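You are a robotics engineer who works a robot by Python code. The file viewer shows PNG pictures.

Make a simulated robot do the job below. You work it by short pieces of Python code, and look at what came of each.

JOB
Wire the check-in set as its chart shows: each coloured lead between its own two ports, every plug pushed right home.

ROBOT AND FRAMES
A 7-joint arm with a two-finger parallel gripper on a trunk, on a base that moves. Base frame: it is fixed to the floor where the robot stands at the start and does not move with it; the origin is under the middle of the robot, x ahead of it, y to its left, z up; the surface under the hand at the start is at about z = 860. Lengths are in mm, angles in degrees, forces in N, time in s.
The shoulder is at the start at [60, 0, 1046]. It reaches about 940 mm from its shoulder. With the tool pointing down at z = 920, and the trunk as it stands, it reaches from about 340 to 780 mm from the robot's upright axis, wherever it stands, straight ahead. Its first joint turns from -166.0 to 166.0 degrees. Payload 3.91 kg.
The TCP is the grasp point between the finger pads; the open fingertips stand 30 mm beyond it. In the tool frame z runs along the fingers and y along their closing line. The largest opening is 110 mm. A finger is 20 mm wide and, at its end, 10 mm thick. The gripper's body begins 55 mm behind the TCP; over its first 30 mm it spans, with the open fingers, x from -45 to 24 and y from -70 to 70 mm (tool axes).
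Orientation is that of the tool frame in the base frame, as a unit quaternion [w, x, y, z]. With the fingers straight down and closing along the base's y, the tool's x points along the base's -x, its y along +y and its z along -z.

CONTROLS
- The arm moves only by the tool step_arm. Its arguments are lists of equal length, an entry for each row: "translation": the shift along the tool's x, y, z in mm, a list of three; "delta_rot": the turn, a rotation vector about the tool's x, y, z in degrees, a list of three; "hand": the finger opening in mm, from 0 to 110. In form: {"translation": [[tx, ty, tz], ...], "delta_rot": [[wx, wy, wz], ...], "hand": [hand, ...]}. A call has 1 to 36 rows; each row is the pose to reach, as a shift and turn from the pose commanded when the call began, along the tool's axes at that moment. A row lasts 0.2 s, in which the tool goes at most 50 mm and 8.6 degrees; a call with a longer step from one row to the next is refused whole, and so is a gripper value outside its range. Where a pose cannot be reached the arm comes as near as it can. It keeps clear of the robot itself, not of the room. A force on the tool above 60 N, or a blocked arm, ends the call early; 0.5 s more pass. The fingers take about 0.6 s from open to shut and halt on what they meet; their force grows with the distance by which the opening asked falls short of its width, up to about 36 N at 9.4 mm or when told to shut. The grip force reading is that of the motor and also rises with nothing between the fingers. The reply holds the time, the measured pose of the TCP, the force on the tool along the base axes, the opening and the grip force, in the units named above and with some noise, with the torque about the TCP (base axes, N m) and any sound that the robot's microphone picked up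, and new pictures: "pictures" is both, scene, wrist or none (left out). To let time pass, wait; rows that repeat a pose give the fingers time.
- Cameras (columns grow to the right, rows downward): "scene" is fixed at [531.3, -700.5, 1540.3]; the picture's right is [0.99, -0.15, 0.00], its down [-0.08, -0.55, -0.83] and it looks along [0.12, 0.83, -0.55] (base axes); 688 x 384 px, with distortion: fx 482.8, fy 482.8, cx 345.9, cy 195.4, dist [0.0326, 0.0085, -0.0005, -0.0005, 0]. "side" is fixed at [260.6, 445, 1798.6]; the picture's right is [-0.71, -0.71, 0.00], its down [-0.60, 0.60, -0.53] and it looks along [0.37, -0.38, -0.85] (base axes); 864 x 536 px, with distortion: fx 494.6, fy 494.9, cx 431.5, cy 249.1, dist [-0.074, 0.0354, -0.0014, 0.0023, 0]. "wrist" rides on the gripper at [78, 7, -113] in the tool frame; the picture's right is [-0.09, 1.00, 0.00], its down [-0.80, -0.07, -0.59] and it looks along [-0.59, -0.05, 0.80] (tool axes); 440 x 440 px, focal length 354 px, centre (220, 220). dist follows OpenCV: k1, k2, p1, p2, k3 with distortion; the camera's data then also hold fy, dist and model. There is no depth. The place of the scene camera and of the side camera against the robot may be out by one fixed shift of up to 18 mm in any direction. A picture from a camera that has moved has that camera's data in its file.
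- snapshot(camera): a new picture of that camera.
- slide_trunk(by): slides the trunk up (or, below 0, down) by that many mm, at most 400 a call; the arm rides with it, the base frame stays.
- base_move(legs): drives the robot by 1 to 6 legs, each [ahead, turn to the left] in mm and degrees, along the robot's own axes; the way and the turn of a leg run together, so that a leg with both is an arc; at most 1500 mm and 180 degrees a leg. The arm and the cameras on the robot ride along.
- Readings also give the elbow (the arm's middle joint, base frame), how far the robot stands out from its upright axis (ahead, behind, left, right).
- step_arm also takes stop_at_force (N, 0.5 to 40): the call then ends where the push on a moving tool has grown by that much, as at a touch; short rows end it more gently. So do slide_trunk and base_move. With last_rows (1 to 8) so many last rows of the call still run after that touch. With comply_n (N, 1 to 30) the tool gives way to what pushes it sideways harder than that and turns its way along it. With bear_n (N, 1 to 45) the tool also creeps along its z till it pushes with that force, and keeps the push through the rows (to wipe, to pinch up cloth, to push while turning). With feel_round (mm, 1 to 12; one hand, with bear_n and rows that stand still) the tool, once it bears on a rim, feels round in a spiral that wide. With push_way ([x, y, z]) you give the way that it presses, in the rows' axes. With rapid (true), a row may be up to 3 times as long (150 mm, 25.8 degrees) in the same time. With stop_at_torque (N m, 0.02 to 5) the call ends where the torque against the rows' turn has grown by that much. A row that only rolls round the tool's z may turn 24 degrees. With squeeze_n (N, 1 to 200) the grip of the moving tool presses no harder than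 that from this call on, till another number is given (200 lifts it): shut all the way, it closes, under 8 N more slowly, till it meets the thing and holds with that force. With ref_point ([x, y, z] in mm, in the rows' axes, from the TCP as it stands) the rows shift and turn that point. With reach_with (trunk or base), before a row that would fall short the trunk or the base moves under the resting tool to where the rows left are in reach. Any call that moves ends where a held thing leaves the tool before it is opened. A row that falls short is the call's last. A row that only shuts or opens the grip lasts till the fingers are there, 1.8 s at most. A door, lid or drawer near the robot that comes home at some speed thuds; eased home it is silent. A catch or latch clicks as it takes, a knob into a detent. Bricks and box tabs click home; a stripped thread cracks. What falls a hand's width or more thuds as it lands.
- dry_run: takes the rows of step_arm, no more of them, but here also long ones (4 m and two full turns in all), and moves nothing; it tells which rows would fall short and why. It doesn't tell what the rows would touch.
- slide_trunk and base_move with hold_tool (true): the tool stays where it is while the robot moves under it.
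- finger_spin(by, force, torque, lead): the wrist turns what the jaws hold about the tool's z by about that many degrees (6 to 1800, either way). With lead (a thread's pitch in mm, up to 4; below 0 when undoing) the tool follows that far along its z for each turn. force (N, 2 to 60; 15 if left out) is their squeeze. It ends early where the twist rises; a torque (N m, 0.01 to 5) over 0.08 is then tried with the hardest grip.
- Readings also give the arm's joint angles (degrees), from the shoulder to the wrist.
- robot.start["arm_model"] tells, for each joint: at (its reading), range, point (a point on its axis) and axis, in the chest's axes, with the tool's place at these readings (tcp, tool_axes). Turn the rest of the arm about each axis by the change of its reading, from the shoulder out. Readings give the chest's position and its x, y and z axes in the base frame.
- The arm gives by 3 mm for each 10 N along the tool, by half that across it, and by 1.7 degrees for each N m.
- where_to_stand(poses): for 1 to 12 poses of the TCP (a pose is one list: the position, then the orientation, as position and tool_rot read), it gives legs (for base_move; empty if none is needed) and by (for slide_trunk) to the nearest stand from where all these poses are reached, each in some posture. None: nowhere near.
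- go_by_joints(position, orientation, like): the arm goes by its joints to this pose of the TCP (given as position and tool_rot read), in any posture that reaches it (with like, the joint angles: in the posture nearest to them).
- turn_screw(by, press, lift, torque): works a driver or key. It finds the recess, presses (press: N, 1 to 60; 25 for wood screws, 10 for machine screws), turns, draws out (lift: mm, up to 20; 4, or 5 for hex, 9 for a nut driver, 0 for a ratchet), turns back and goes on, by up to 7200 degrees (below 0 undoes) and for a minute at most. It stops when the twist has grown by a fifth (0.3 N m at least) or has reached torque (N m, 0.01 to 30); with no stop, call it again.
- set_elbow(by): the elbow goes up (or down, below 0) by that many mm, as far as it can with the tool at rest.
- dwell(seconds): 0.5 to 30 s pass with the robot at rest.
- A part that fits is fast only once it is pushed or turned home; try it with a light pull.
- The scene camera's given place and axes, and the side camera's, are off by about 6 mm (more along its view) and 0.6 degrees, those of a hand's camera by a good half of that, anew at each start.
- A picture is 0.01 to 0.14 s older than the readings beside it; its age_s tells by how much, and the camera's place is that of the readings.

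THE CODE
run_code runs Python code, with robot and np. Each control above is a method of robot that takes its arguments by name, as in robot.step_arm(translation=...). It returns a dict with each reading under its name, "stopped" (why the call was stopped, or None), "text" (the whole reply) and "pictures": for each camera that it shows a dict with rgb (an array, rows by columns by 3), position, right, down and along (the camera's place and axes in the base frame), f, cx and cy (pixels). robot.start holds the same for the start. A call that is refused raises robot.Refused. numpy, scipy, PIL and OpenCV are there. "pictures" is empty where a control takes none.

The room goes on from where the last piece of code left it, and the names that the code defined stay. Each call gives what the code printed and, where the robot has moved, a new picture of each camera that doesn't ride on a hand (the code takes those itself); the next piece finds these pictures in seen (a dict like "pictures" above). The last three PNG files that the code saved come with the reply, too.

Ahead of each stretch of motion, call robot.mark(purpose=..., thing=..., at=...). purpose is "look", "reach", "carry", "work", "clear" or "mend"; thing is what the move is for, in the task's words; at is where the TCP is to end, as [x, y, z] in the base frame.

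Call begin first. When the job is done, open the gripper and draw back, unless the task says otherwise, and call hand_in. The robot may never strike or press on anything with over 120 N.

Request:
begin()

```text
The code runs in /workdir/runs/start0.
time: 0.0
position: [477.3, -92.6, 1213.5]
tool_rot: [-0.001, 0.0, 1.0, 0.0]
ft_force: [0.4, -0.1, 0.7]
torque: [-0.01, -0.01, 0.0]
grip_width: 109.9
grip_force: 0.1
joint angles: [16.8, 5.8, 4.8, 90.8, -0.5, 83.5, -12.0]
elbow: [134.9, -21.3, 1420.2]
trunk travel left (down, up): [-491.0, 119.0]
robot x, y, heading: [-3.1, 0.6, -0.2]
stands out: [524.0, 250.0, 258.0, 258.0]
chest position: [0.1, 0.4, 1046.2]
chest axes: [[1.0, 0.0, 0.0], [0.0, 1.0, 0.0], [0.0, 0.0, 1.0]]
at 0 s; pictures: scene, side
```

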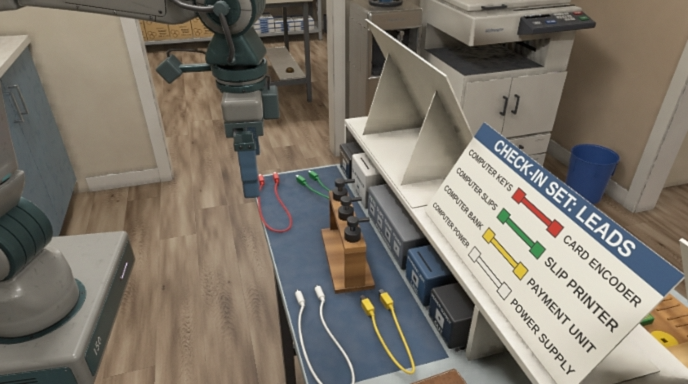

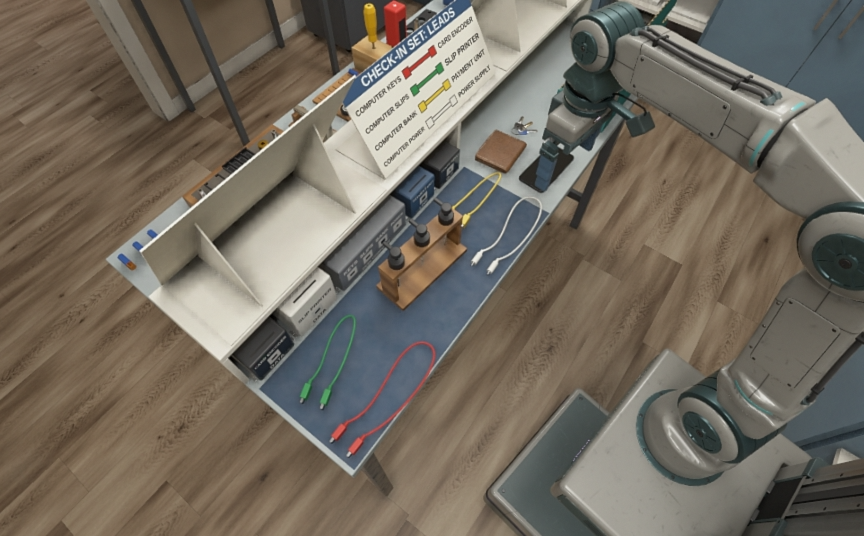

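```python
from PIL import Image
import cv2, json
print(robot.start.keys())
print(robot.start['text'])
print(robot.start['arm_model'])
P={}
for c in ['scene','side','wrist']:
    r=robot.snapshot(camera=c)
    P[c]=r['pictures'][c]
    print({k:v for k,v in P[c].items() if k!='rgb'})
    im=Image.fromarray(P[c]['rgb']); im.resize((im.width*2,im.height*2),Image.LANCZOS).save(c+'.png')
```

```text
dict_keys(['stopped', 'text', 'time', 'position', 'tool_rot', 'ft_force', 'torque', 'grip_width', 'grip_force', 'joint angles', 'elbow', 'trunk travel left (down, up)', 'robot x, y, heading', 'stands out', 'chest position', 'chest axes', 'pictures', 'arm_model'])
time: 0.0
position: [477.3, -92.6, 1213.5]
tool_rot: [-0.001, 0.0, 1.0, 0.0]
ft_force: [0.4, -0.1, 0.7]
torque: [-0.01, -0.01, 0.0]
grip_width: 109.9
grip_force: 0.1
joint angles: [16.8, 5.8, 4.8, 90.8, -0.5, 83.5, -12.0]
elbow: [134.9, -21.3, 1420.2]
trunk travel left (down, up): [-491.0, 119.0]
robot x, y, heading: [-3.1, 0.6, -0.2]
stands out: [524.0, 250.0, 258.0, 258.0]
chest position: [0.1, 0.4, 1046.2]
chest axes: [[1.0, 0.0, 0.0], [0.0, 1.0, 0.0], [0.0, 0.0, 1.0]]
{'at': [16.8, 5.76, 4.78, 90.8, -0.5, 83.47, -11.96], 'range': [[-164.0, 164.0], [-84.0, 118.0], [-147.0, 147.0], [2.0, 147.0], [-164.0, 164.0], [-115.0, 115.0], [-172.0, 172.0]], 'point': [[60.0, 0.0, -159.9], [60.0, -0.1, 0.1], [70.9, -3.4, 113.5], [133.3, -18.9, 374.4], [246.3, -43.2, 399.2], [477.6, -92.3, 372.1], [477.6, -92.3, 302.1]], 'axis': [[0.0, 0.0, -1.0], [0.289, 0.9573, 0.0001], [0.0961, -0.0291, 0.9949], [0.2085, 0.978, 0.0084], [0.9719, -0.2062, -0.1139], [0.2076, 0.9782, -0.0002], [-0.0001, -0.0002, -1.0]], 'slides': [False, False, False, False, False, False, False], 'tcp': [477.5, -92.3, 167.1], 'tool_axes': [[-1.0, 0.0003, 0.0001], [0.0003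, 1.0, -0.0002], [-0.0001, -0.0002, -1.0]]}
{'position': array([ 531.3, -700.5, 1540.3]), 'right': array([ 0.9892, -0.1466,  0.    ]), 'down': array([-0.0808, -0.5453, -0.8343]), 'along': array([ 0.1223,  0.8253, -0.5513]), 'f': 482.8, 'cx': 345.9, 'cy': 195.4, 'fy': 482.8, 'dist': array([ 0.0326,  0.0085, -0.0005, -0.0005,  0.    ]), 'model': 'radial', 'age_s': 0.066}
{'position': array([ 260.6,  445. , 1798.6]), 'right': array([-0.7092, -0.7051,  0.    ]), 'down': array([-0.5976,  0.6011, -0.5306]), 'along': array([ 0.3741, -0.3763, -0.8476]), 'f': 494.6, 'cx': 431.5, 'cy': 249.1, 'fy': 494.9, 'dist': array([-0.074 ,  0.0354, -0.0014,  0.0023,  0.    ]), 'model': 'radial', 'age_s': 0.113}
{'position': array([ 397.7,  -84. , 1325.6]), 'right': array([8.870e-02, 9.961e-01, 5.000e-04]), 'down': array([ 0.8009, -0.0716,  0.5945]), 'along': array([ 0.5921, -0.0523, -0.8041]), 'f': 354.1, 'cx': 220.0, 'cy': 220.0, 'age_s': 0.029}
at 0 s; pictures: scene.png, side.png, wrist.png
```

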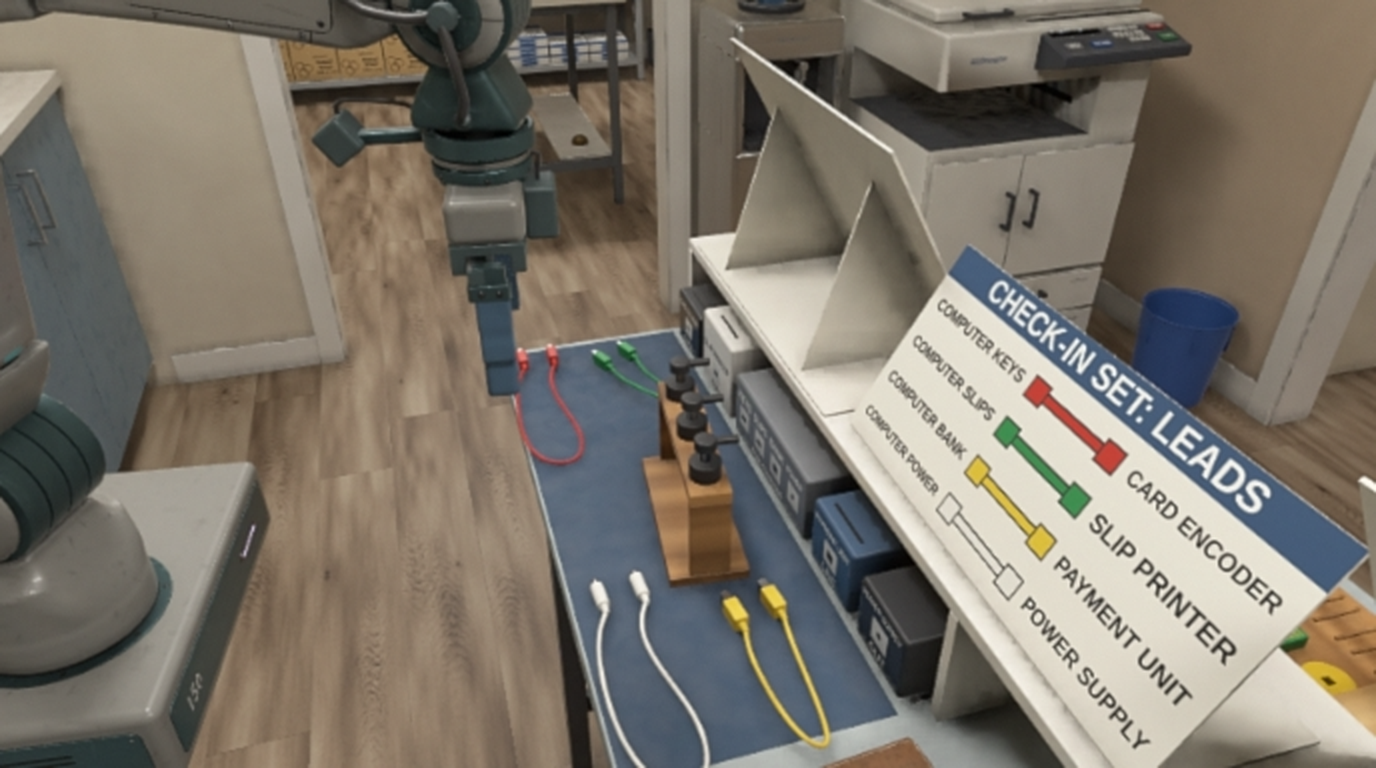

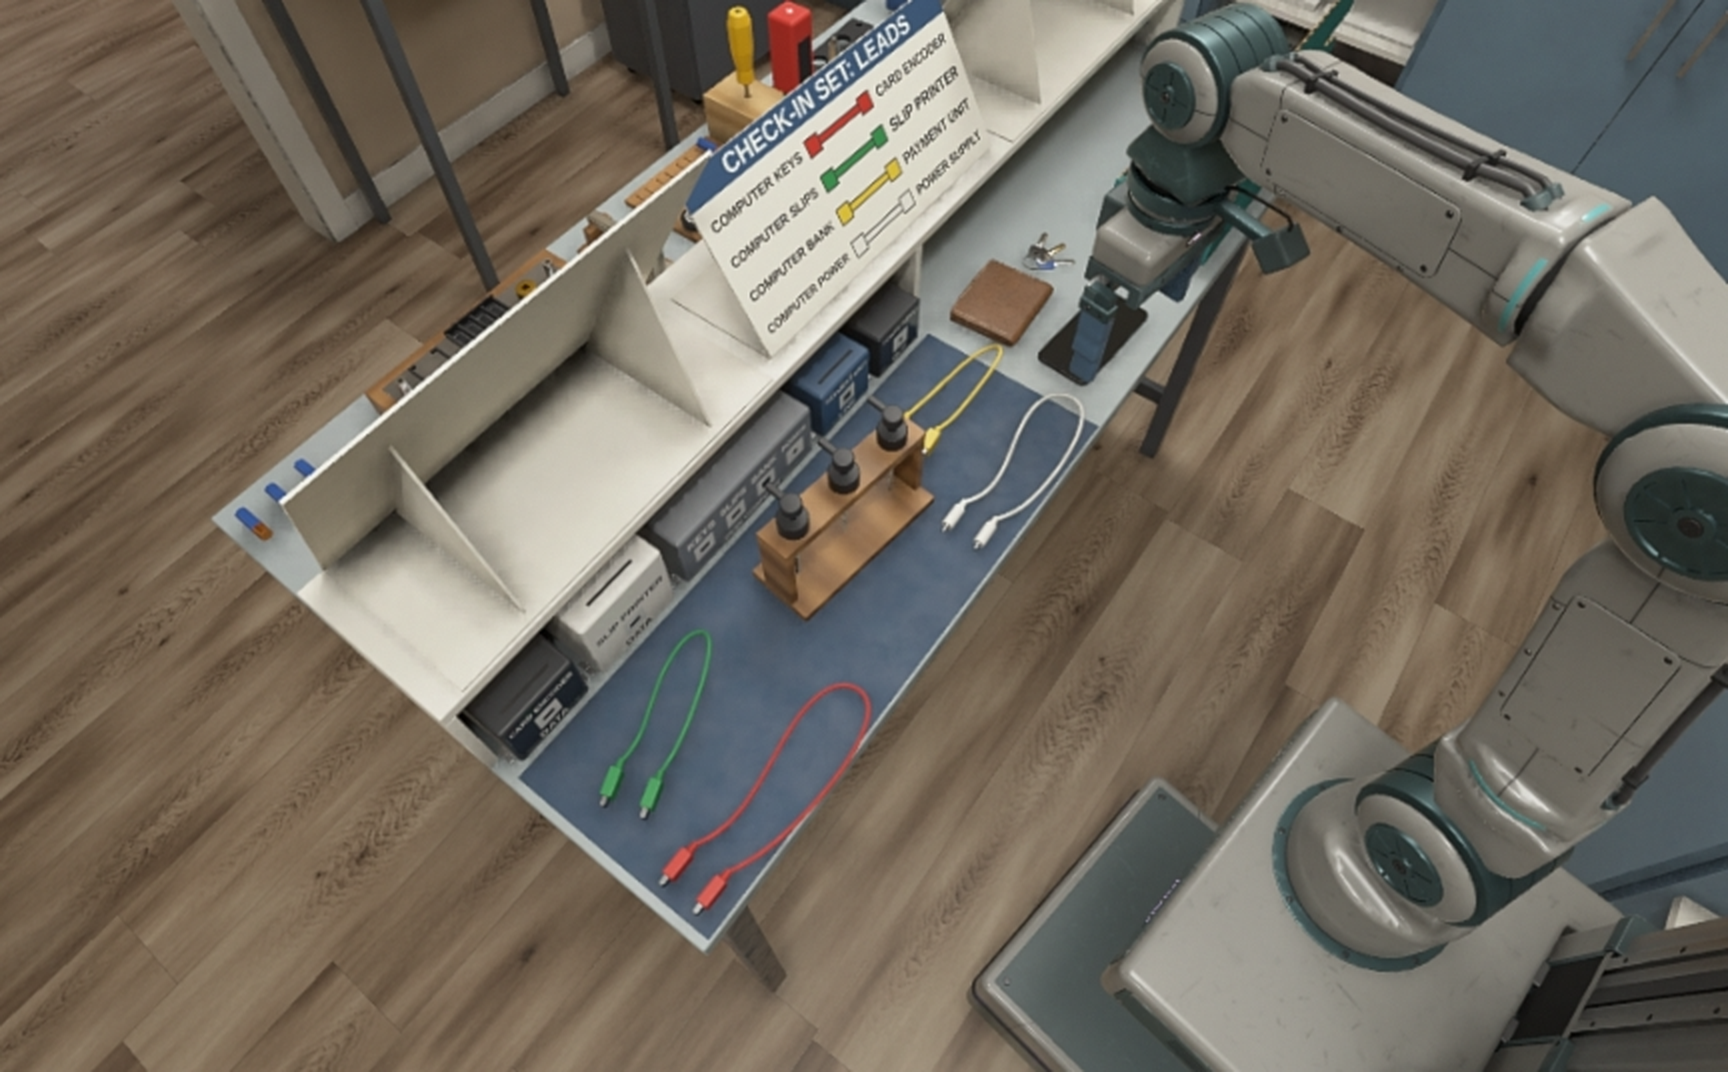

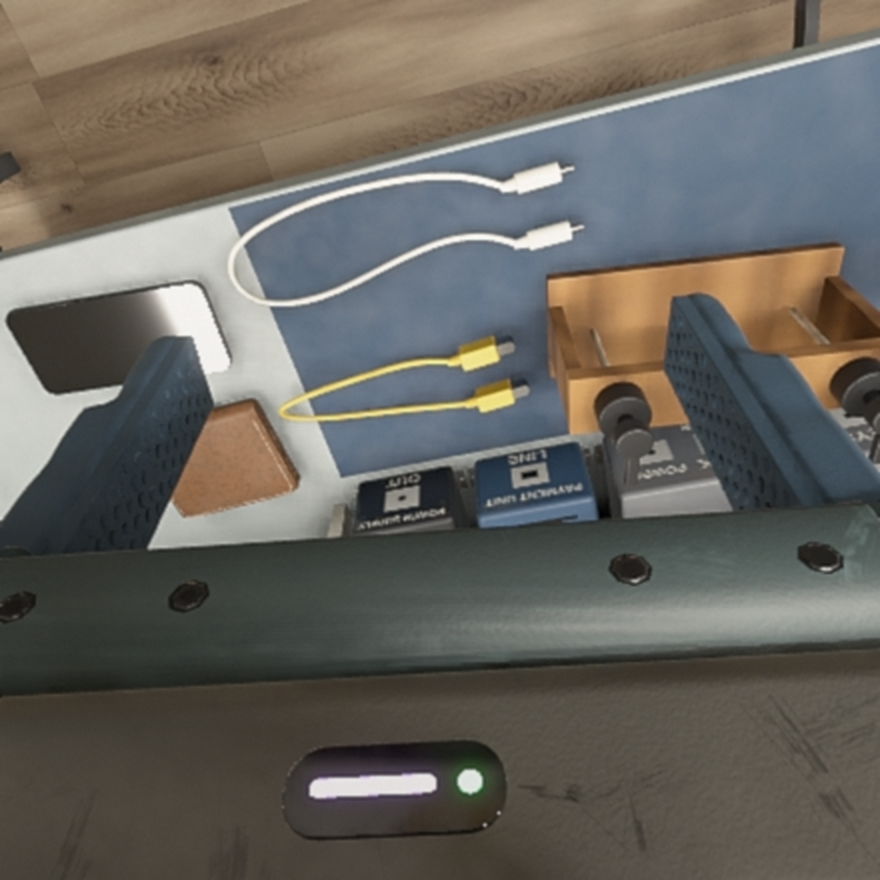

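```python
from scipy.spatial.transform import Rotation as Rot, Slerp
from PIL import ImageDraw
def snap(c,n=6):
    acc=[];
    for i in range(n):
        r=robot.snapshot(camera=c); p=r['pictures'][c]; acc.append(p)
    q=dict(acc[-1]); q['rgb']=np.mean([a['rgb'].astype(float) for a in acc],0).clip(0,255)
    for k in ['position','right','down','along']:
        q[k]=np.mean([a[k] for a in acc],0)
    return q
def Kd(p):
    K=np.array([[p['f'],0,p['cx']],[0,p.get('fy',p['f']),p['cy']],[0,0,1.]]); d=np.array(p.get('dist',np.zeros(5)),float)
    return K,d
def Rc(p): return np.array([p['right'],p['down'],p['along']],float).T
def ray(p,u,v):
    K,d=Kd(p); x=cv2.undistortPoints(np.array([[[u,v]]],float),K,d)[0,0]
    r=Rc(p)@np.array([x[0],x[1],1.]); return np.array(p['position'],float), r/np.linalg.norm(r)
def onz(p,u,v,z):
    o,r=ray(p,u,v); return o+r*(z-o[2])/r[2]
def onplane(p,u,v,p0,n):
    o,r=ray(p,u,v); return o+r*((p0-o)@n)/(r@n)
def proj(p,X):
    X=np.atleast_2d(np.array(X,float)); K,d=Kd(p); Xc=(X-p['position'])@Rc(p)
    return cv2.projectPoints(Xc,np.zeros(3),np.zeros(3),K,d)[0][:,0]
def tri(obs):
    A=np.zeros((3,3));b=np.zeros(3);rs=[]
    for p,u,v in obs:
        o,r=ray(p,u,v);M=np.eye(3)-np.outer(r,r);A+=M;b+=M@o;rs.append((o,M))
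    X=np.linalg.solve(A,b); return X,[float(np.linalg.norm(M@(X-o))) for o,M in rs]
def crop(p,x0,y0,x1,y1,s,name,grid=10,pts=None,gamma=1.0):
    a=p['rgb'].astype(float)[y0:y1,x0:x1]
    a=255*(a/255)**gamma
    a=cv2.resize(a,None,fx=s,fy=s,interpolation=cv2.INTER_CUBIC).clip(0,255).astype(np.uint8)
    im=Image.fromarray(a); d=ImageDraw.Draw(im)
    if grid:
        for x in range((x0//grid+1)*grid,x1,grid):
            X=(x-x0+.5)*s; d.line([X,0,X,8],fill=(255,255,0)); d.text((X+2,8),str(x),fill=(255,255,0))
            for y in range((y0//grid+1)*grid,y1,grid):
                Y=(y-y0+.5)*s; d.rectangle([X-.5,Y-.5,X+.5,Y+.5],fill=(255,255,0))
        for y in range((y0//grid+1)*grid,y1,grid):
            Y=(y-y0+.5)*s; d.line([0,Y,8,Y],fill=(255,255,0)); d.text((10,Y-4),str(y),fill=(255,255,0))
    if pts is not None:
        for u,v in pts:
            X=(u-x0+.5)*s;Y=(v-y0+.5)*s; d.ellipse([X-2,Y-2,X+2,Y+2],outline=(255,0,255))
    im.save(name); return im
np.set_printoptions(precision=2,suppress=True,linewidth=150)
S0=snap('scene',10);D0=snap('side',10);W0=snap('wrist',10)
crop(D0,220,230,380,400,7,'a.png'); crop(D0,320,130,500,320,6,'b.png'); crop(W0,130,60,440,280,4,'c.png',grid=20)
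```

```text
at 0 s; pictures: a.png, b.png, c.png
```

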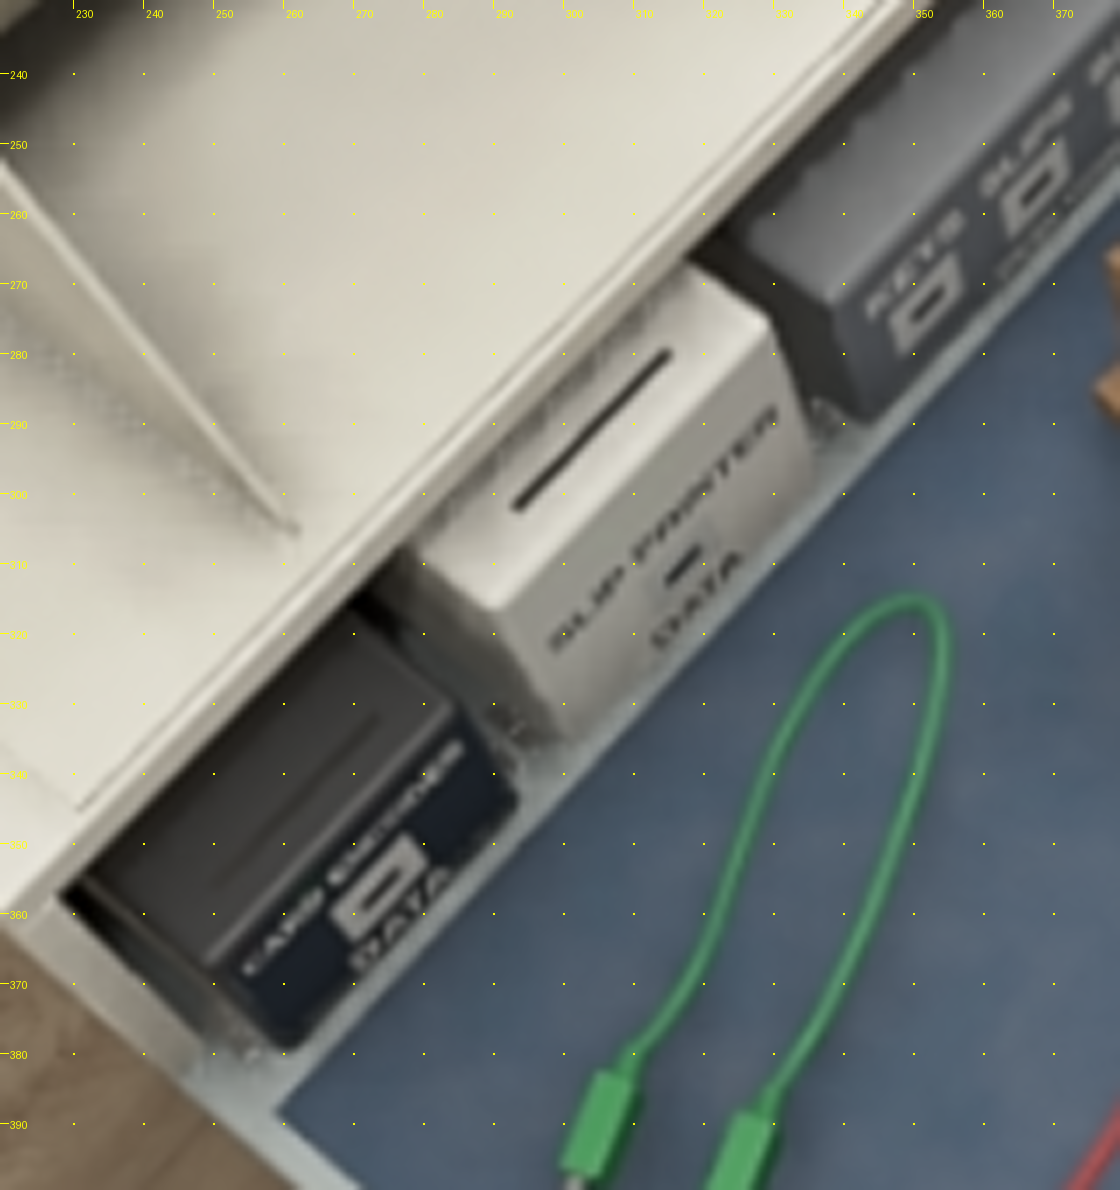

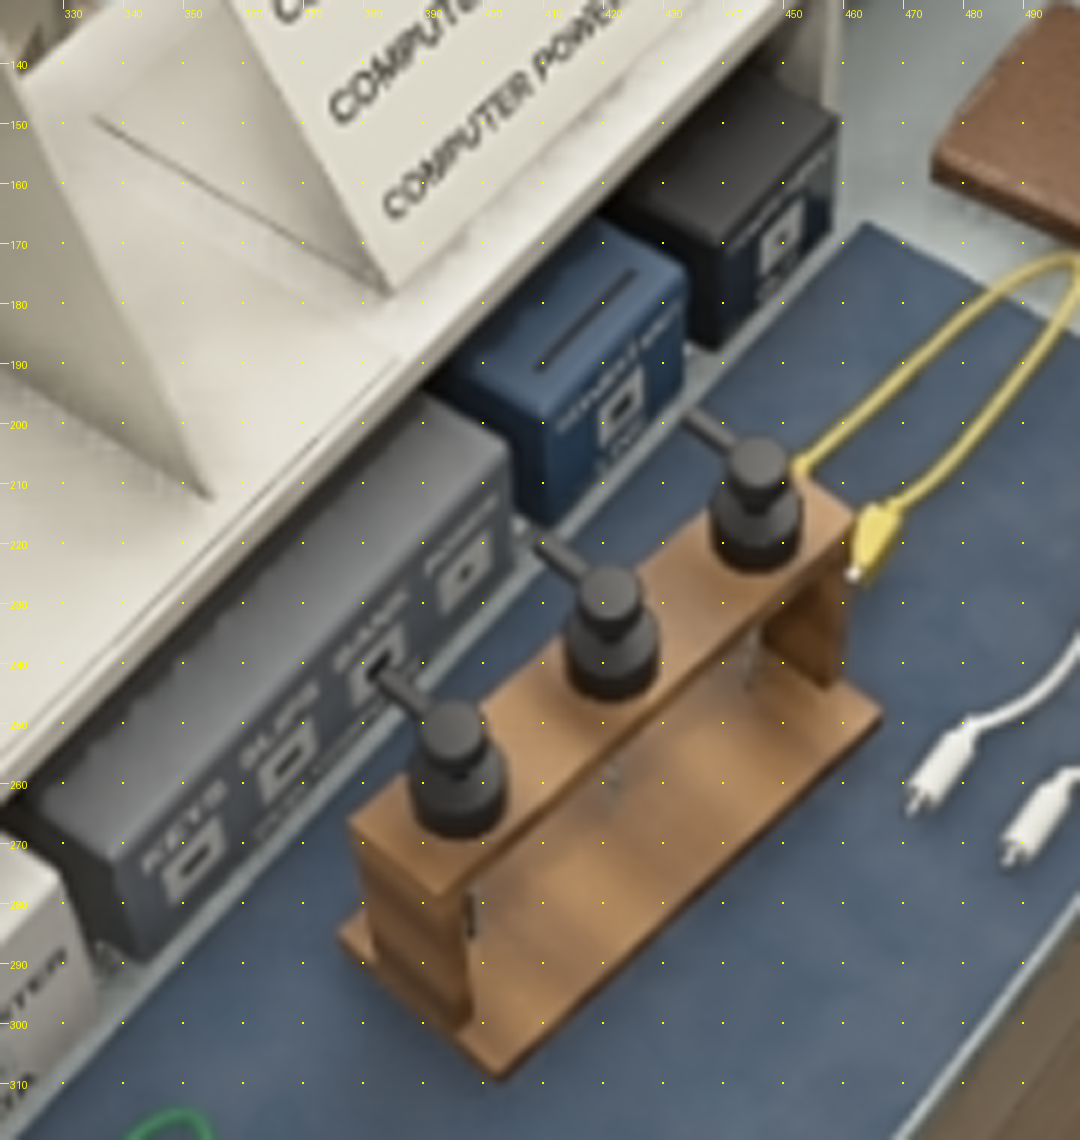

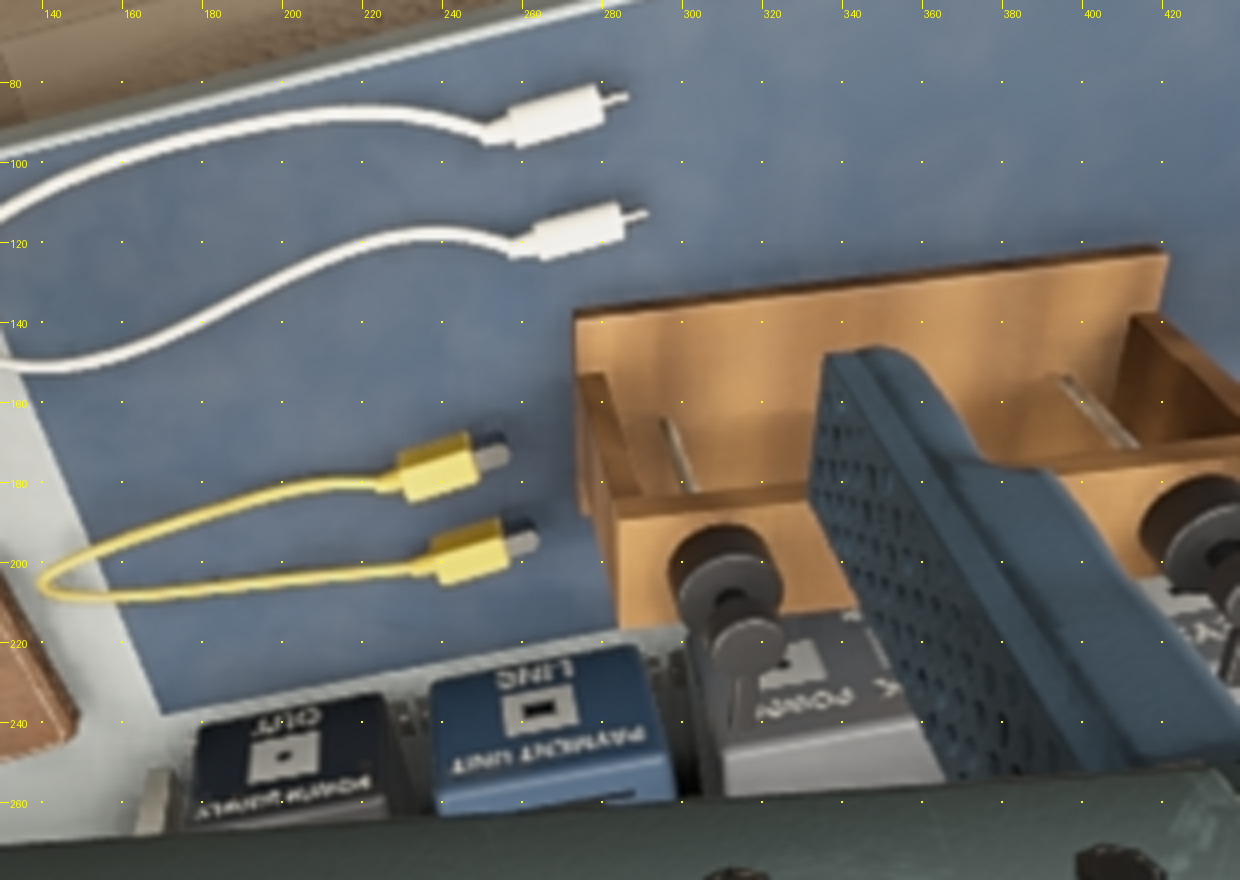

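```python
crop(S0,280,230,490,384,6,'a.png'); crop(S0,245,110,440,290,6,'b.png'); crop(D0,250,300,450,490,6,'c.png')
```

```text
at 0 s; pictures: a.png, b.png, c.png
```

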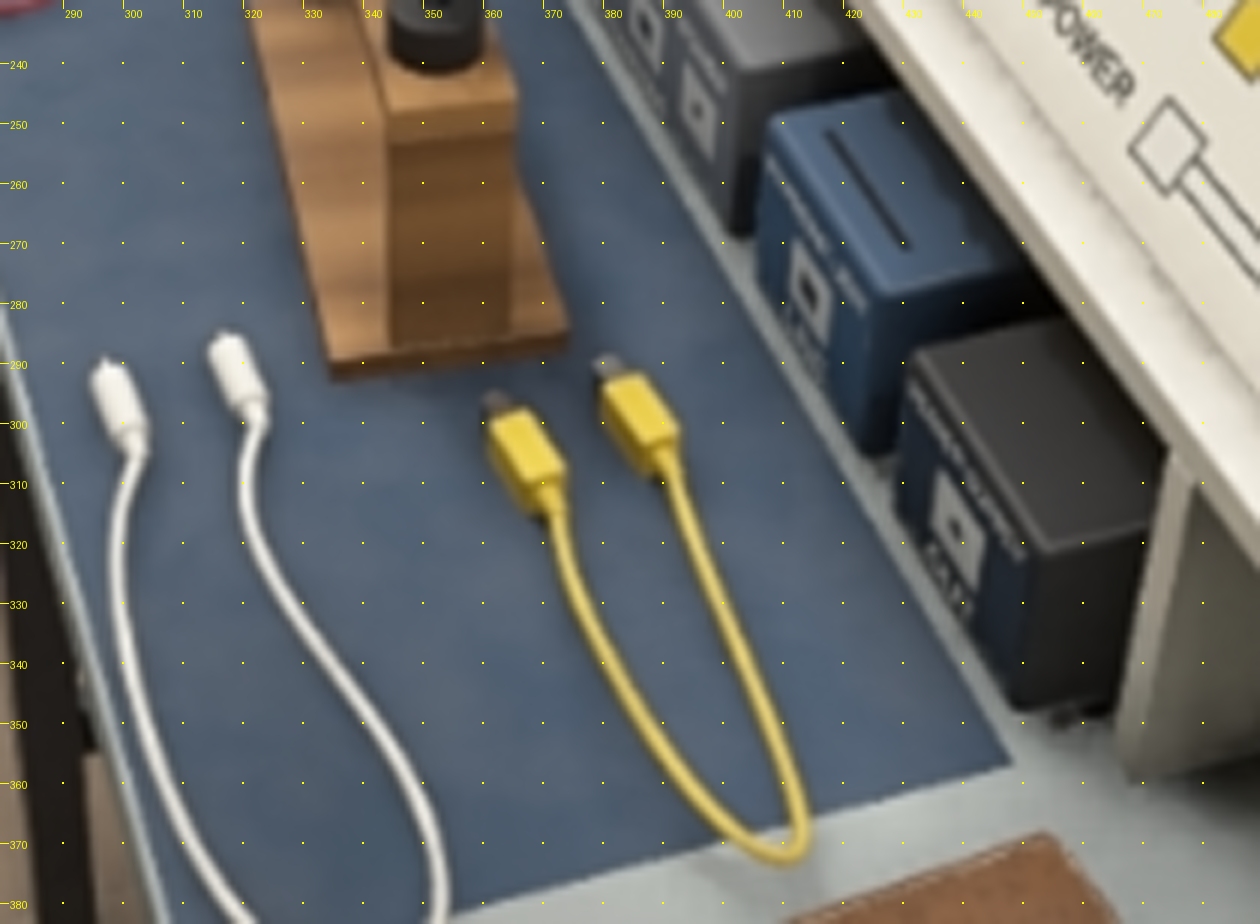

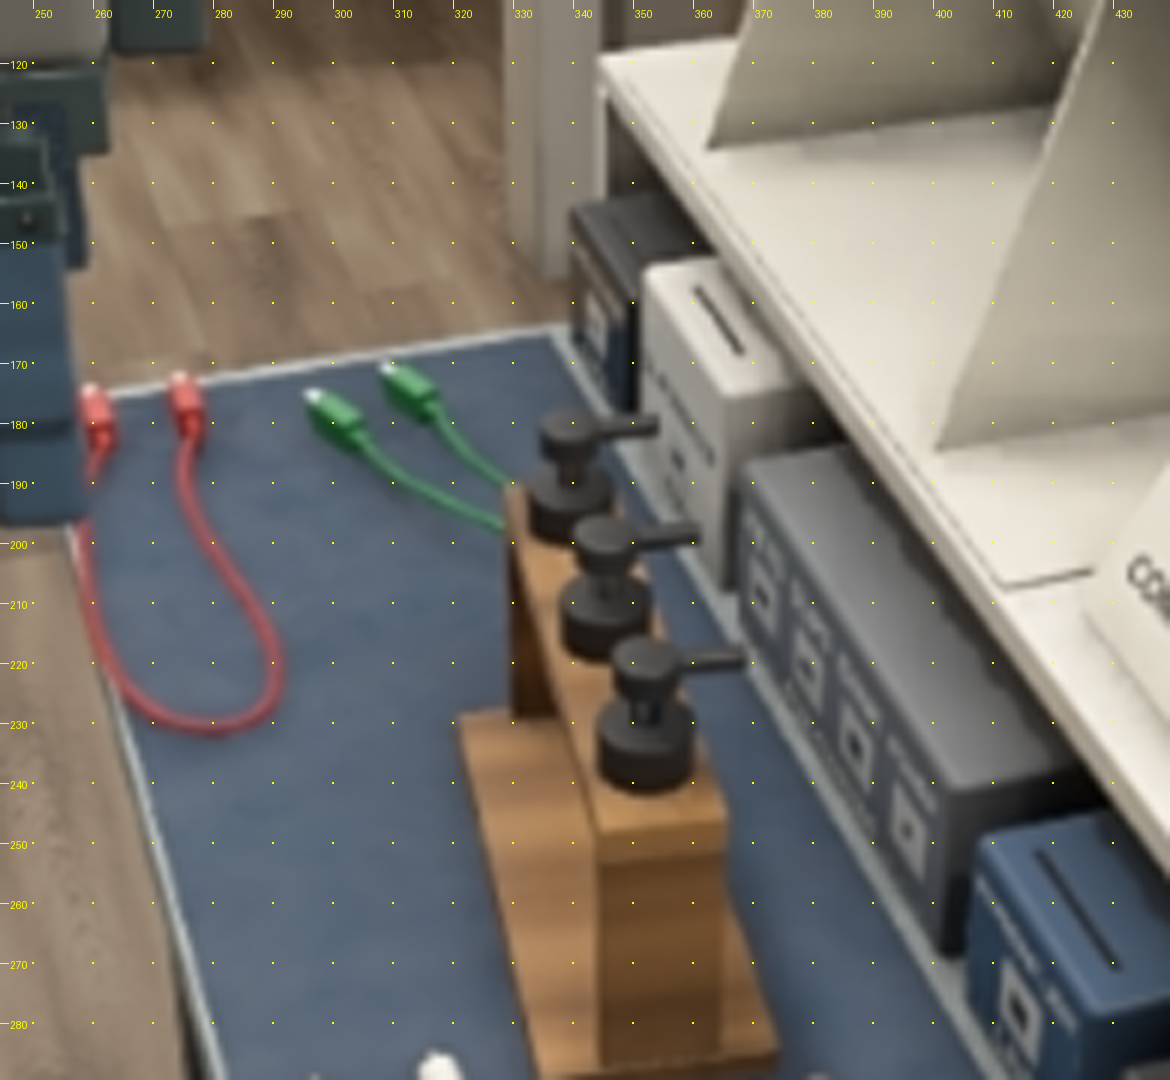

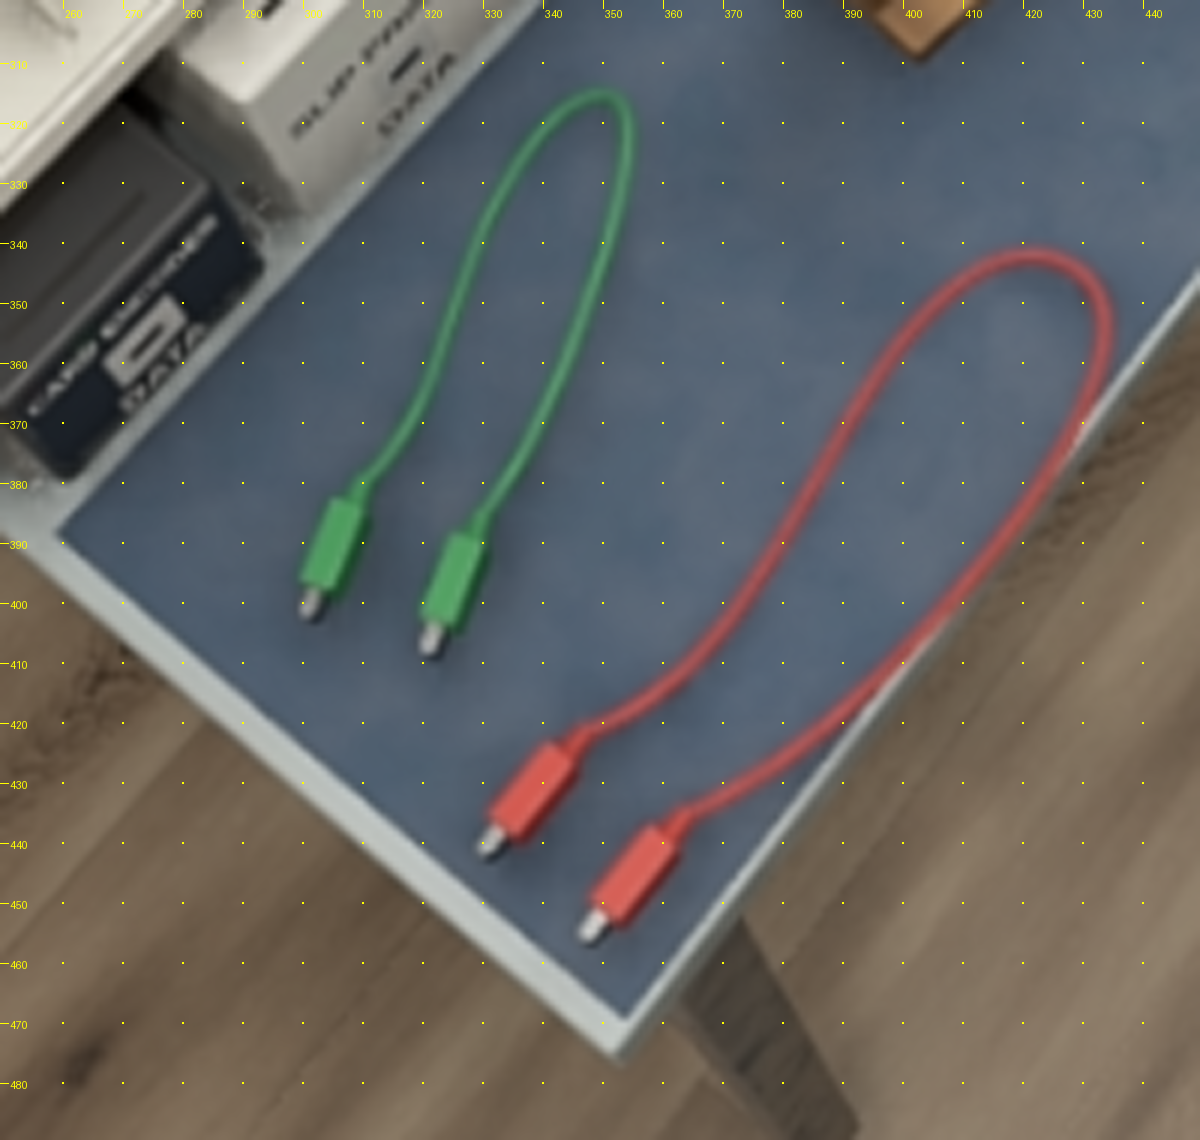

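```python
pts={
'mat_BR':dict(S=(448.3,357),D=(463.5,166.5),W=(169.7,238)),
'mat_BL':dict(S=(336,165.3),D=(258.7,388.3)),
'psu':dict(S=(438.8,317.2),D=(449.7,169.5),W=(200.5,248.3)),
'pay':dict(S=(414.3,277.5),D=(423,197.3),W=(264.5,236.6)),
'power':dict(S=(395.6,247.8),D=(396.7,224.8),W=(325.5,225.3)),
'bank':dict(S=(387,233.6),D=(382.6,240.4)),
'slips':dict(S=(378.8,220.5),D=(367.3,256.5)),
'keys':dict(S=(371.5,208.5),D=(351.7,273)),
'printer':dict(S=(357.5,186.3),D=(317,310.2)),
'enc':dict(S=(343.7,163.3),D=(273.7,356.6)),
'rackFRtop':dict(S=(334.3,290),D=(466.3,248.3),W=(273.2,139)),
'rackFLtop':dict(S=(320.7,228.7),D=(402.6,308.3),W=(421.4,123)),
'rackTopFR':dict(S=(343.8,248.5),D=(462.5,215.5),W=(283.5,189)),
'rackTopFL':dict(S=(328.7,191),D=(393,278.3)),
'pump1':dict(S=(352,219),D=(446,206.5),W=(316.5,221.5)),
'pump3':dict(S=(339.3,180),D=(395,251)),
'wA':dict(S=(297,289.5),D=(487.3,273.3),W=(286.3,83.6)),
'wB':dict(S=(316.5,284.7),D=(471.2,265),W=(291.3,113)),
'shelfL':dict(S=(344,119.5),D=(222,361)),
'gA':dict(S=(308.7,171),D=(301,402)),
'gB':dict(S=(296.5,175.3),D=(321,408)),
'rA':dict(S=(274.4,172),D=(330.2,441.5)),
'rB':dict(S=(259.4,174),D=(347,455.5)),
'compTR':dict(S=(402.5,241),D=(404,204.5)),
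'compTL':dict(S=(369,187),D=(338.5,272.5)),
'prTL':dict(S=(352,154.5),D=(290.3,316.3)),
}
C=dict(S=S0,D=D0,W=W0)
for k,v in pts.items():
    X,e=tri([(C[c],*uv) for c,uv in v.items()])
    s=''
    if 'W' in v:
        X2,e2=tri([(C[c],*v[c]) for c in 'SD']); s=f' SD {X2} {np.array(e2)}'
    print(k,X,np.array(e),s)
```

```text
mat_BR [ 781.25 -200.59  859.57] [2.49 8.   8.62]  SD [ 783.93 -198.4   862.93] [3.9 3.9]
mat_BL [684.05 488.06 854.96] [5.87 5.87] 
psu [ 778.25 -145.38  895.68] [2.89 7.6  8.71]  SD [ 780.68 -143.12  899.44] [3.5 3.5]
pay [763.44 -41.58 895.04] [3.09 8.17 8.62]  SD [765.61 -39.51 899.19] [4.16 4.16]
power [750.25  53.03 893.28] [3.38 8.84 8.23]  SD [752.14  54.75 897.64] [5.04 5.04]
bank [744.47 104.3  897.28] [4.58 4.58] 
slips [737.16 154.63 896.74] [4.97 4.97] 
keys [730.18 204.19 896.13] [5.09 5.09] 
printer [715.19 308.81 893.51] [5.59 5.59] 
enc [697.53 429.49 893.24] [5.5 5.5] 
rackFRtop [610.05 -24.88 868.83] [2.32 7.43 7.43]  SD [612.62 -22.64 871.19] [3.92 3.92]
rackFLtop [604.98 174.96 866.88] [3.2  7.13 7.07]  SD [606.82 176.88 870.39] [3.99 3.99]
rackTopFR [629.35 -25.43 970.75] [2.73 8.26 7.93]  SD [631.85 -23.49 974.05] [4.52 4.52]
rackTopFL [627.01 176.03 971.72] [3.98 3.98] 
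pump1 [ 649.09    5.64 1012.31] [3.05 7.57 7.77]  SD [ 651.12    7.5  1016.14] [3.99 3.99]
pump3 [ 647.    148.27 1015.15] [4.28 4.28] 
wA [537.14 -10.09 867.38] [1.2  5.6  6.31]  SD [539.86  -9.06 868.93] [2.48 2.48]
wB [576.18  -1.76 865.87] [1.71 5.68 6.57]  SD [578.73  -0.32 867.88] [2.5 2.5]
shelfL [708.04 500.27 989.19] [4.72 4.72] 
gA [601.98 445.27 867.14] [4.49 4.49] 
gB [566.96 425.37 867.94] [3.95 3.95] 
rA [508.38 451.57 867.72] [3.8 3.8] 
rB [468.29 445.49 868.42] [3.98 3.98] 
compTR [756.92  25.08 939.04] [5.32 5.32] 
compTL [728.38 233.24 937.36] [4.84 4.84] 
prTL [709.01 361.7  956.09] [5.47 5.47]
at 0 s; pictures: none, as the robot has not moved
```

```python
T0=np.array([477.3,-92.6,1213.5])
mk=[T0,T0+[0,0,55],T0+[0,0,85],T0+[0,0,135],T0+[0,0,205],W0['position'],T0+[0,-55,-30],T0+[0,55,-30]]
crop(S0,140,0,320,210,5,'a.png',pts=proj(S0,mk)); crop(D0,510,0,690,210,5,'b.png',pts=proj(D0,mk))
print(proj(S0,mk),proj(D0,mk))
crop(S0,340,10,688,384,3,'c.png',grid=20)
```

```text
[[243.78 156.36]
 [238.88 120.04]
 [235.99  98.71]
 [230.76  60.42]
 [222.42   0.07]
 [168.71  78.93]
 [245.29 195.8 ]
 [247.07 156.39]] [[573.77 159.29]
 [582.57 134.18]
 [587.82 119.16]
 [597.39  91.7 ]
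 [612.87  47.19]
 [638.54 137.19]
 [588.74 154.2 ]
 [548.87 190.42]]
at 0 s; pictures: a.png, b.png, c.png
```

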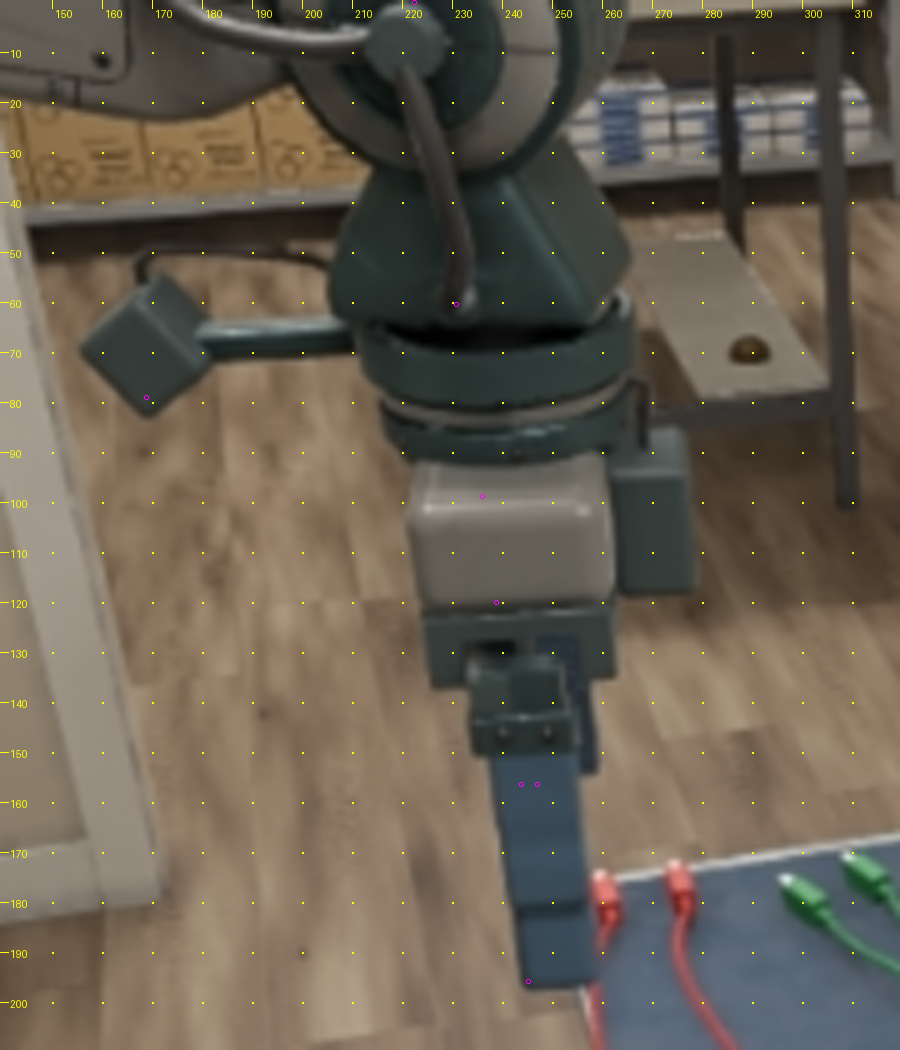

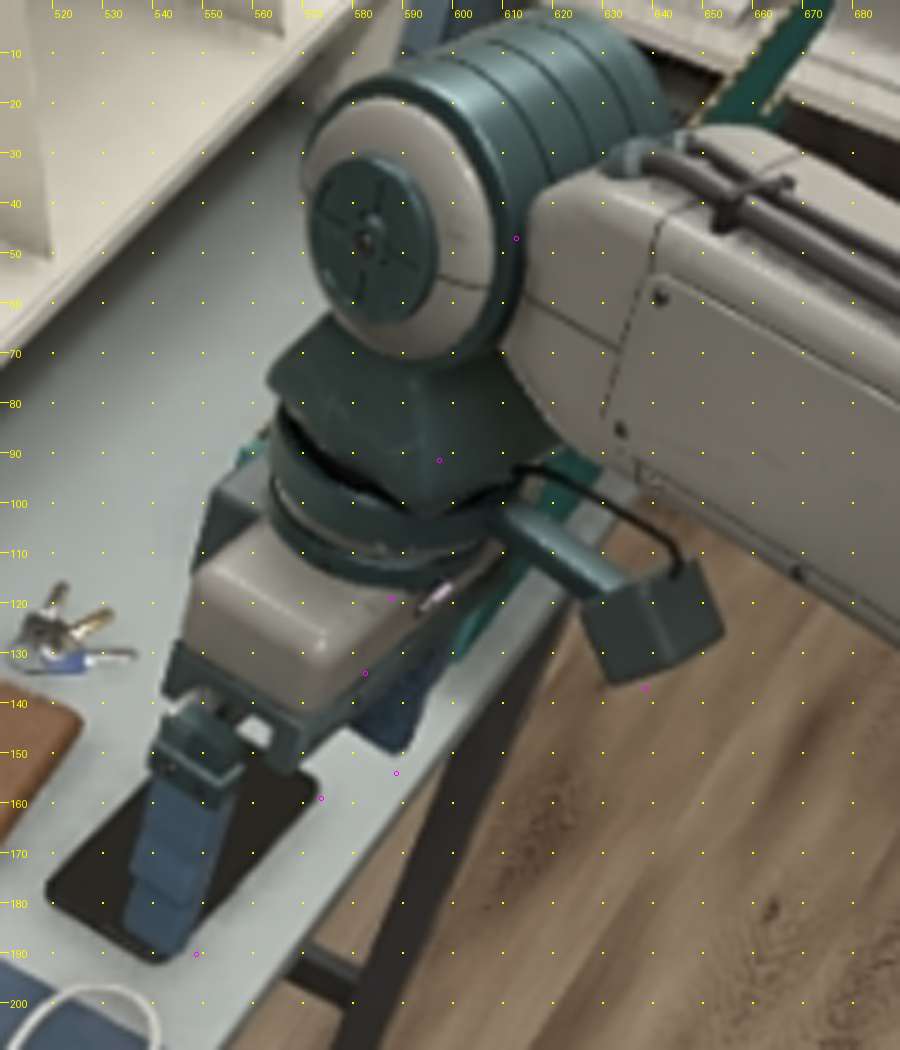

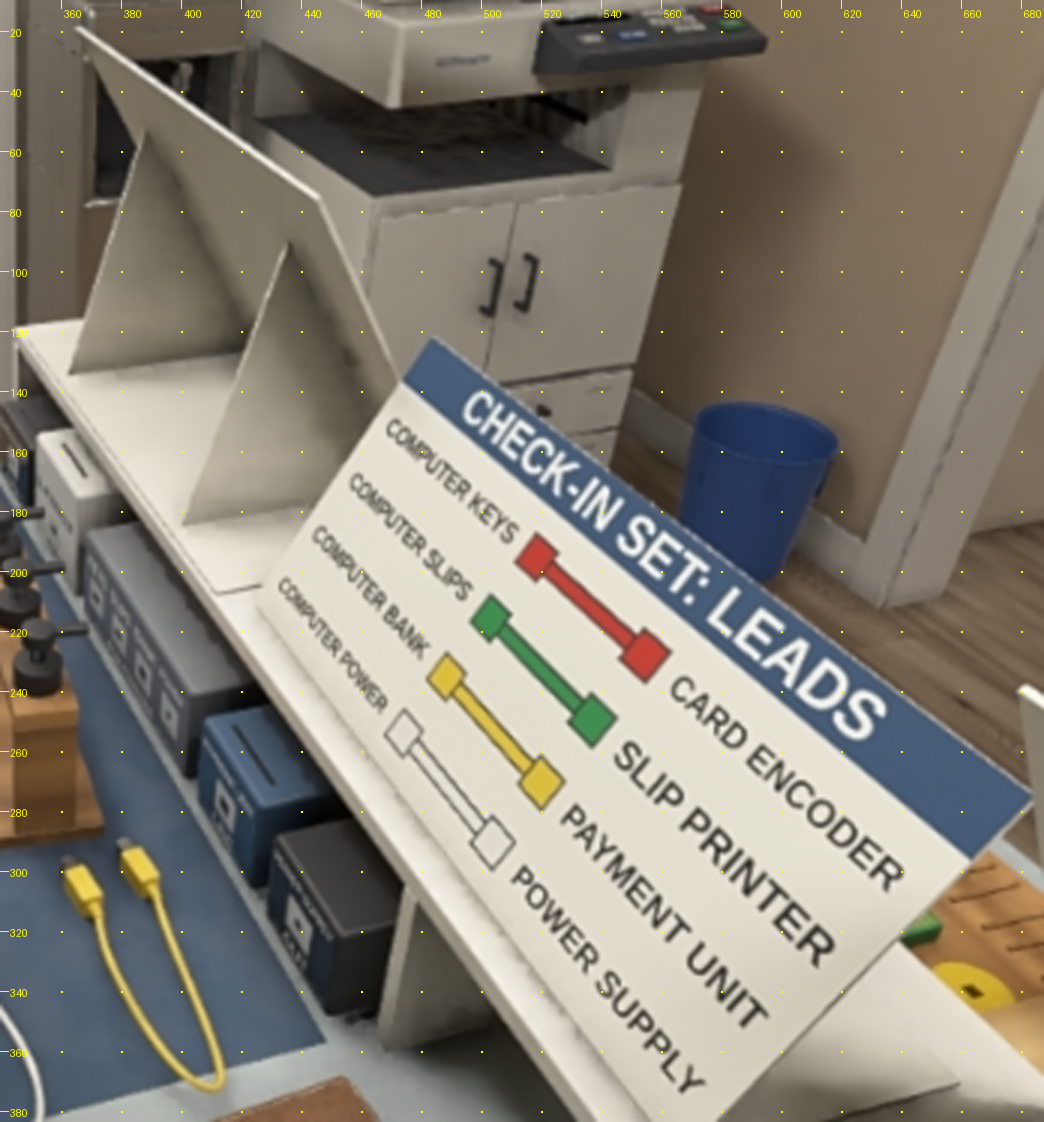

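```python
yaw0=np.radians(8.0); nv=np.array([np.cos(yaw0),np.sin(yaw0),0]); tv=np.array([-np.sin(yaw0),np.cos(yaw0),0]); F0=750.3
def DS(X): X=np.array(X,float); return np.array([F0-X@nv, X@tv, X[2]])
def XYZ(d,s,z): return (F0-d)*nv+s*tv+np.array([0,0,z])
def ortho(p,z,d0,d1,s0,s1,sc,name,grid=50):
    ss=np.arange(s1,s0,-1/sc); dd=np.arange(d0,d1,1/sc)
    Sg,Dg=np.meshgrid(ss,dd)
    X=(F0-Dg)[...,None]*nv+Sg[...,None]*tv+np.array([0,0,z])
    Xc=(X-p['position'])@Rc(p); x=Xc[...,0]/Xc[...,2]; y=Xc[...,1]/Xc[...,2]
    K,k=Kd(p); r2=x*x+y*y; f=1+k[0]*r2+k[1]*r2*r2
    xd=x*f+2*k[2]*x*y+k[3]*(r2+2*x*x); yd=y*f+k[2]*(r2+2*y*y)+2*k[3]*x*y
    u=(K[0,0]*xd+K[0,2]).astype(np.float32); v=(K[1,1]*yd+K[1,2]).astype(np.float32)
    u[Xc[...,2]<1]=-10
    a=cv2.remap(p['rgb'].astype(np.float32),u,v,cv2.INTER_CUBIC).clip(0,255).astype(np.uint8)
    im=Image.fromarray(a); d=ImageDraw.Draw(im)
    for s in range(int(np.ceil(s0/grid))*grid,int(s1),grid):
        d.text(((s1-s)*sc+2,2),str(s),fill=(255,255,0))
        for e in range(int(np.ceil(d0/grid))*grid,int(d1),grid):
            X_,Y_=(s1-s)*sc,(e-d0)*sc; d.rectangle([X_-1,Y_-1,X_+1,Y_+1],fill=(255,255,0))
    for e in range(int(np.ceil(d0/grid))*grid,int(d1),grid): d.text((2,(e-d0)*sc),str(e),fill=(255,255,0))
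    im.save(name)
ortho(D0,860,-80,320,-950,450,1.2,'a.png')
ortho(W0,860,-40,320,-500,150,2,'b.png')
ortho(D0,989,-350,200,-500,450,1.2,'c.png')
for k,v in pts.items(): print(k,DS(tri([(C[c],*uv) for c,uv in v.items()])[0]))
for k,v in {'boardTL':dict(S=(366,18.5),D=(141,251)),'boardTR':dict(S=(445.5,75.5),D=(355,76)),'chartTL':dict(S=(483.5,122),D=(355,77)),'chartBL':dict(S=(425,212),D=(384.5,178)),'tri1':dict(S=(362.3,134),D=(262,305.5)),'tri2':dict(S=(400.5,184),D=(355,212.5))}.items():
    X,e=tri([(C[c],*uv) for c,uv in v.items()]); print(k,DS(X),e)
```

```text
mat_BR [   4.57 -307.37  859.57]
mat_BL [  4.98 388.11 854.96]
psu [  -0.14 -252.27  895.68]
pay [   0.08 -147.43  895.04]
power [ -0.03 -51.9  893.28]
bank [ -1.44  -0.32 897.28]
slips [ -1.2   50.54 896.74]
keys [ -1.19 100.58 896.13]
printer [ -0.91 206.26 893.51]
enc [ -0.21 328.23 893.24]
rackFRtop [ 149.65 -109.54  868.83]
rackFLtop [126.85  89.06 866.88]
rackTopFR [ 130.62 -112.77  970.75]
rackTopFL [104.89  87.05 971.72]
pump1 [ 106.74  -84.75 1012.31]
pump3 [  88.96   56.78 1015.15]
wA [219.79 -84.75 867.38]
wB [179.97 -81.93 865.87]
shelfL [-20.47 396.86 989.19]
gA [ 92.21 357.16 867.14]
gB [129.66 342.32 867.94]
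rA [184.02 376.43 867.72]
rB [224.57 375.98 868.42]
compTR [ -2.75 -80.51 939.04]
compTL [ -3.45 129.6  937.36]
prTL [ -2.15 259.5  956.09]
boardTL [ -67.88  367.11 1258.88] [6.563143565582508, 6.563143565582689]
boardTR [ -67.74  -54.73 1262.5 ] [5.605590415668306, 5.605590415667862]
chartTL [-123.94 -107.79 1195.93] [9.039178752249658, 9.039178752249398]
chartBL [-47.79 -76.23 998.35] [6.0011498813821715, 6.001149881382258]
tri1 [-36.39 283.01 997.77] [5.646954453010818, 5.646954453010563]
tri2 [ -37.7    28.67 1000.61] [5.008724477909855, 5.008724477909768]
at 0 s; pictures: a.png, b.png, c.png
```

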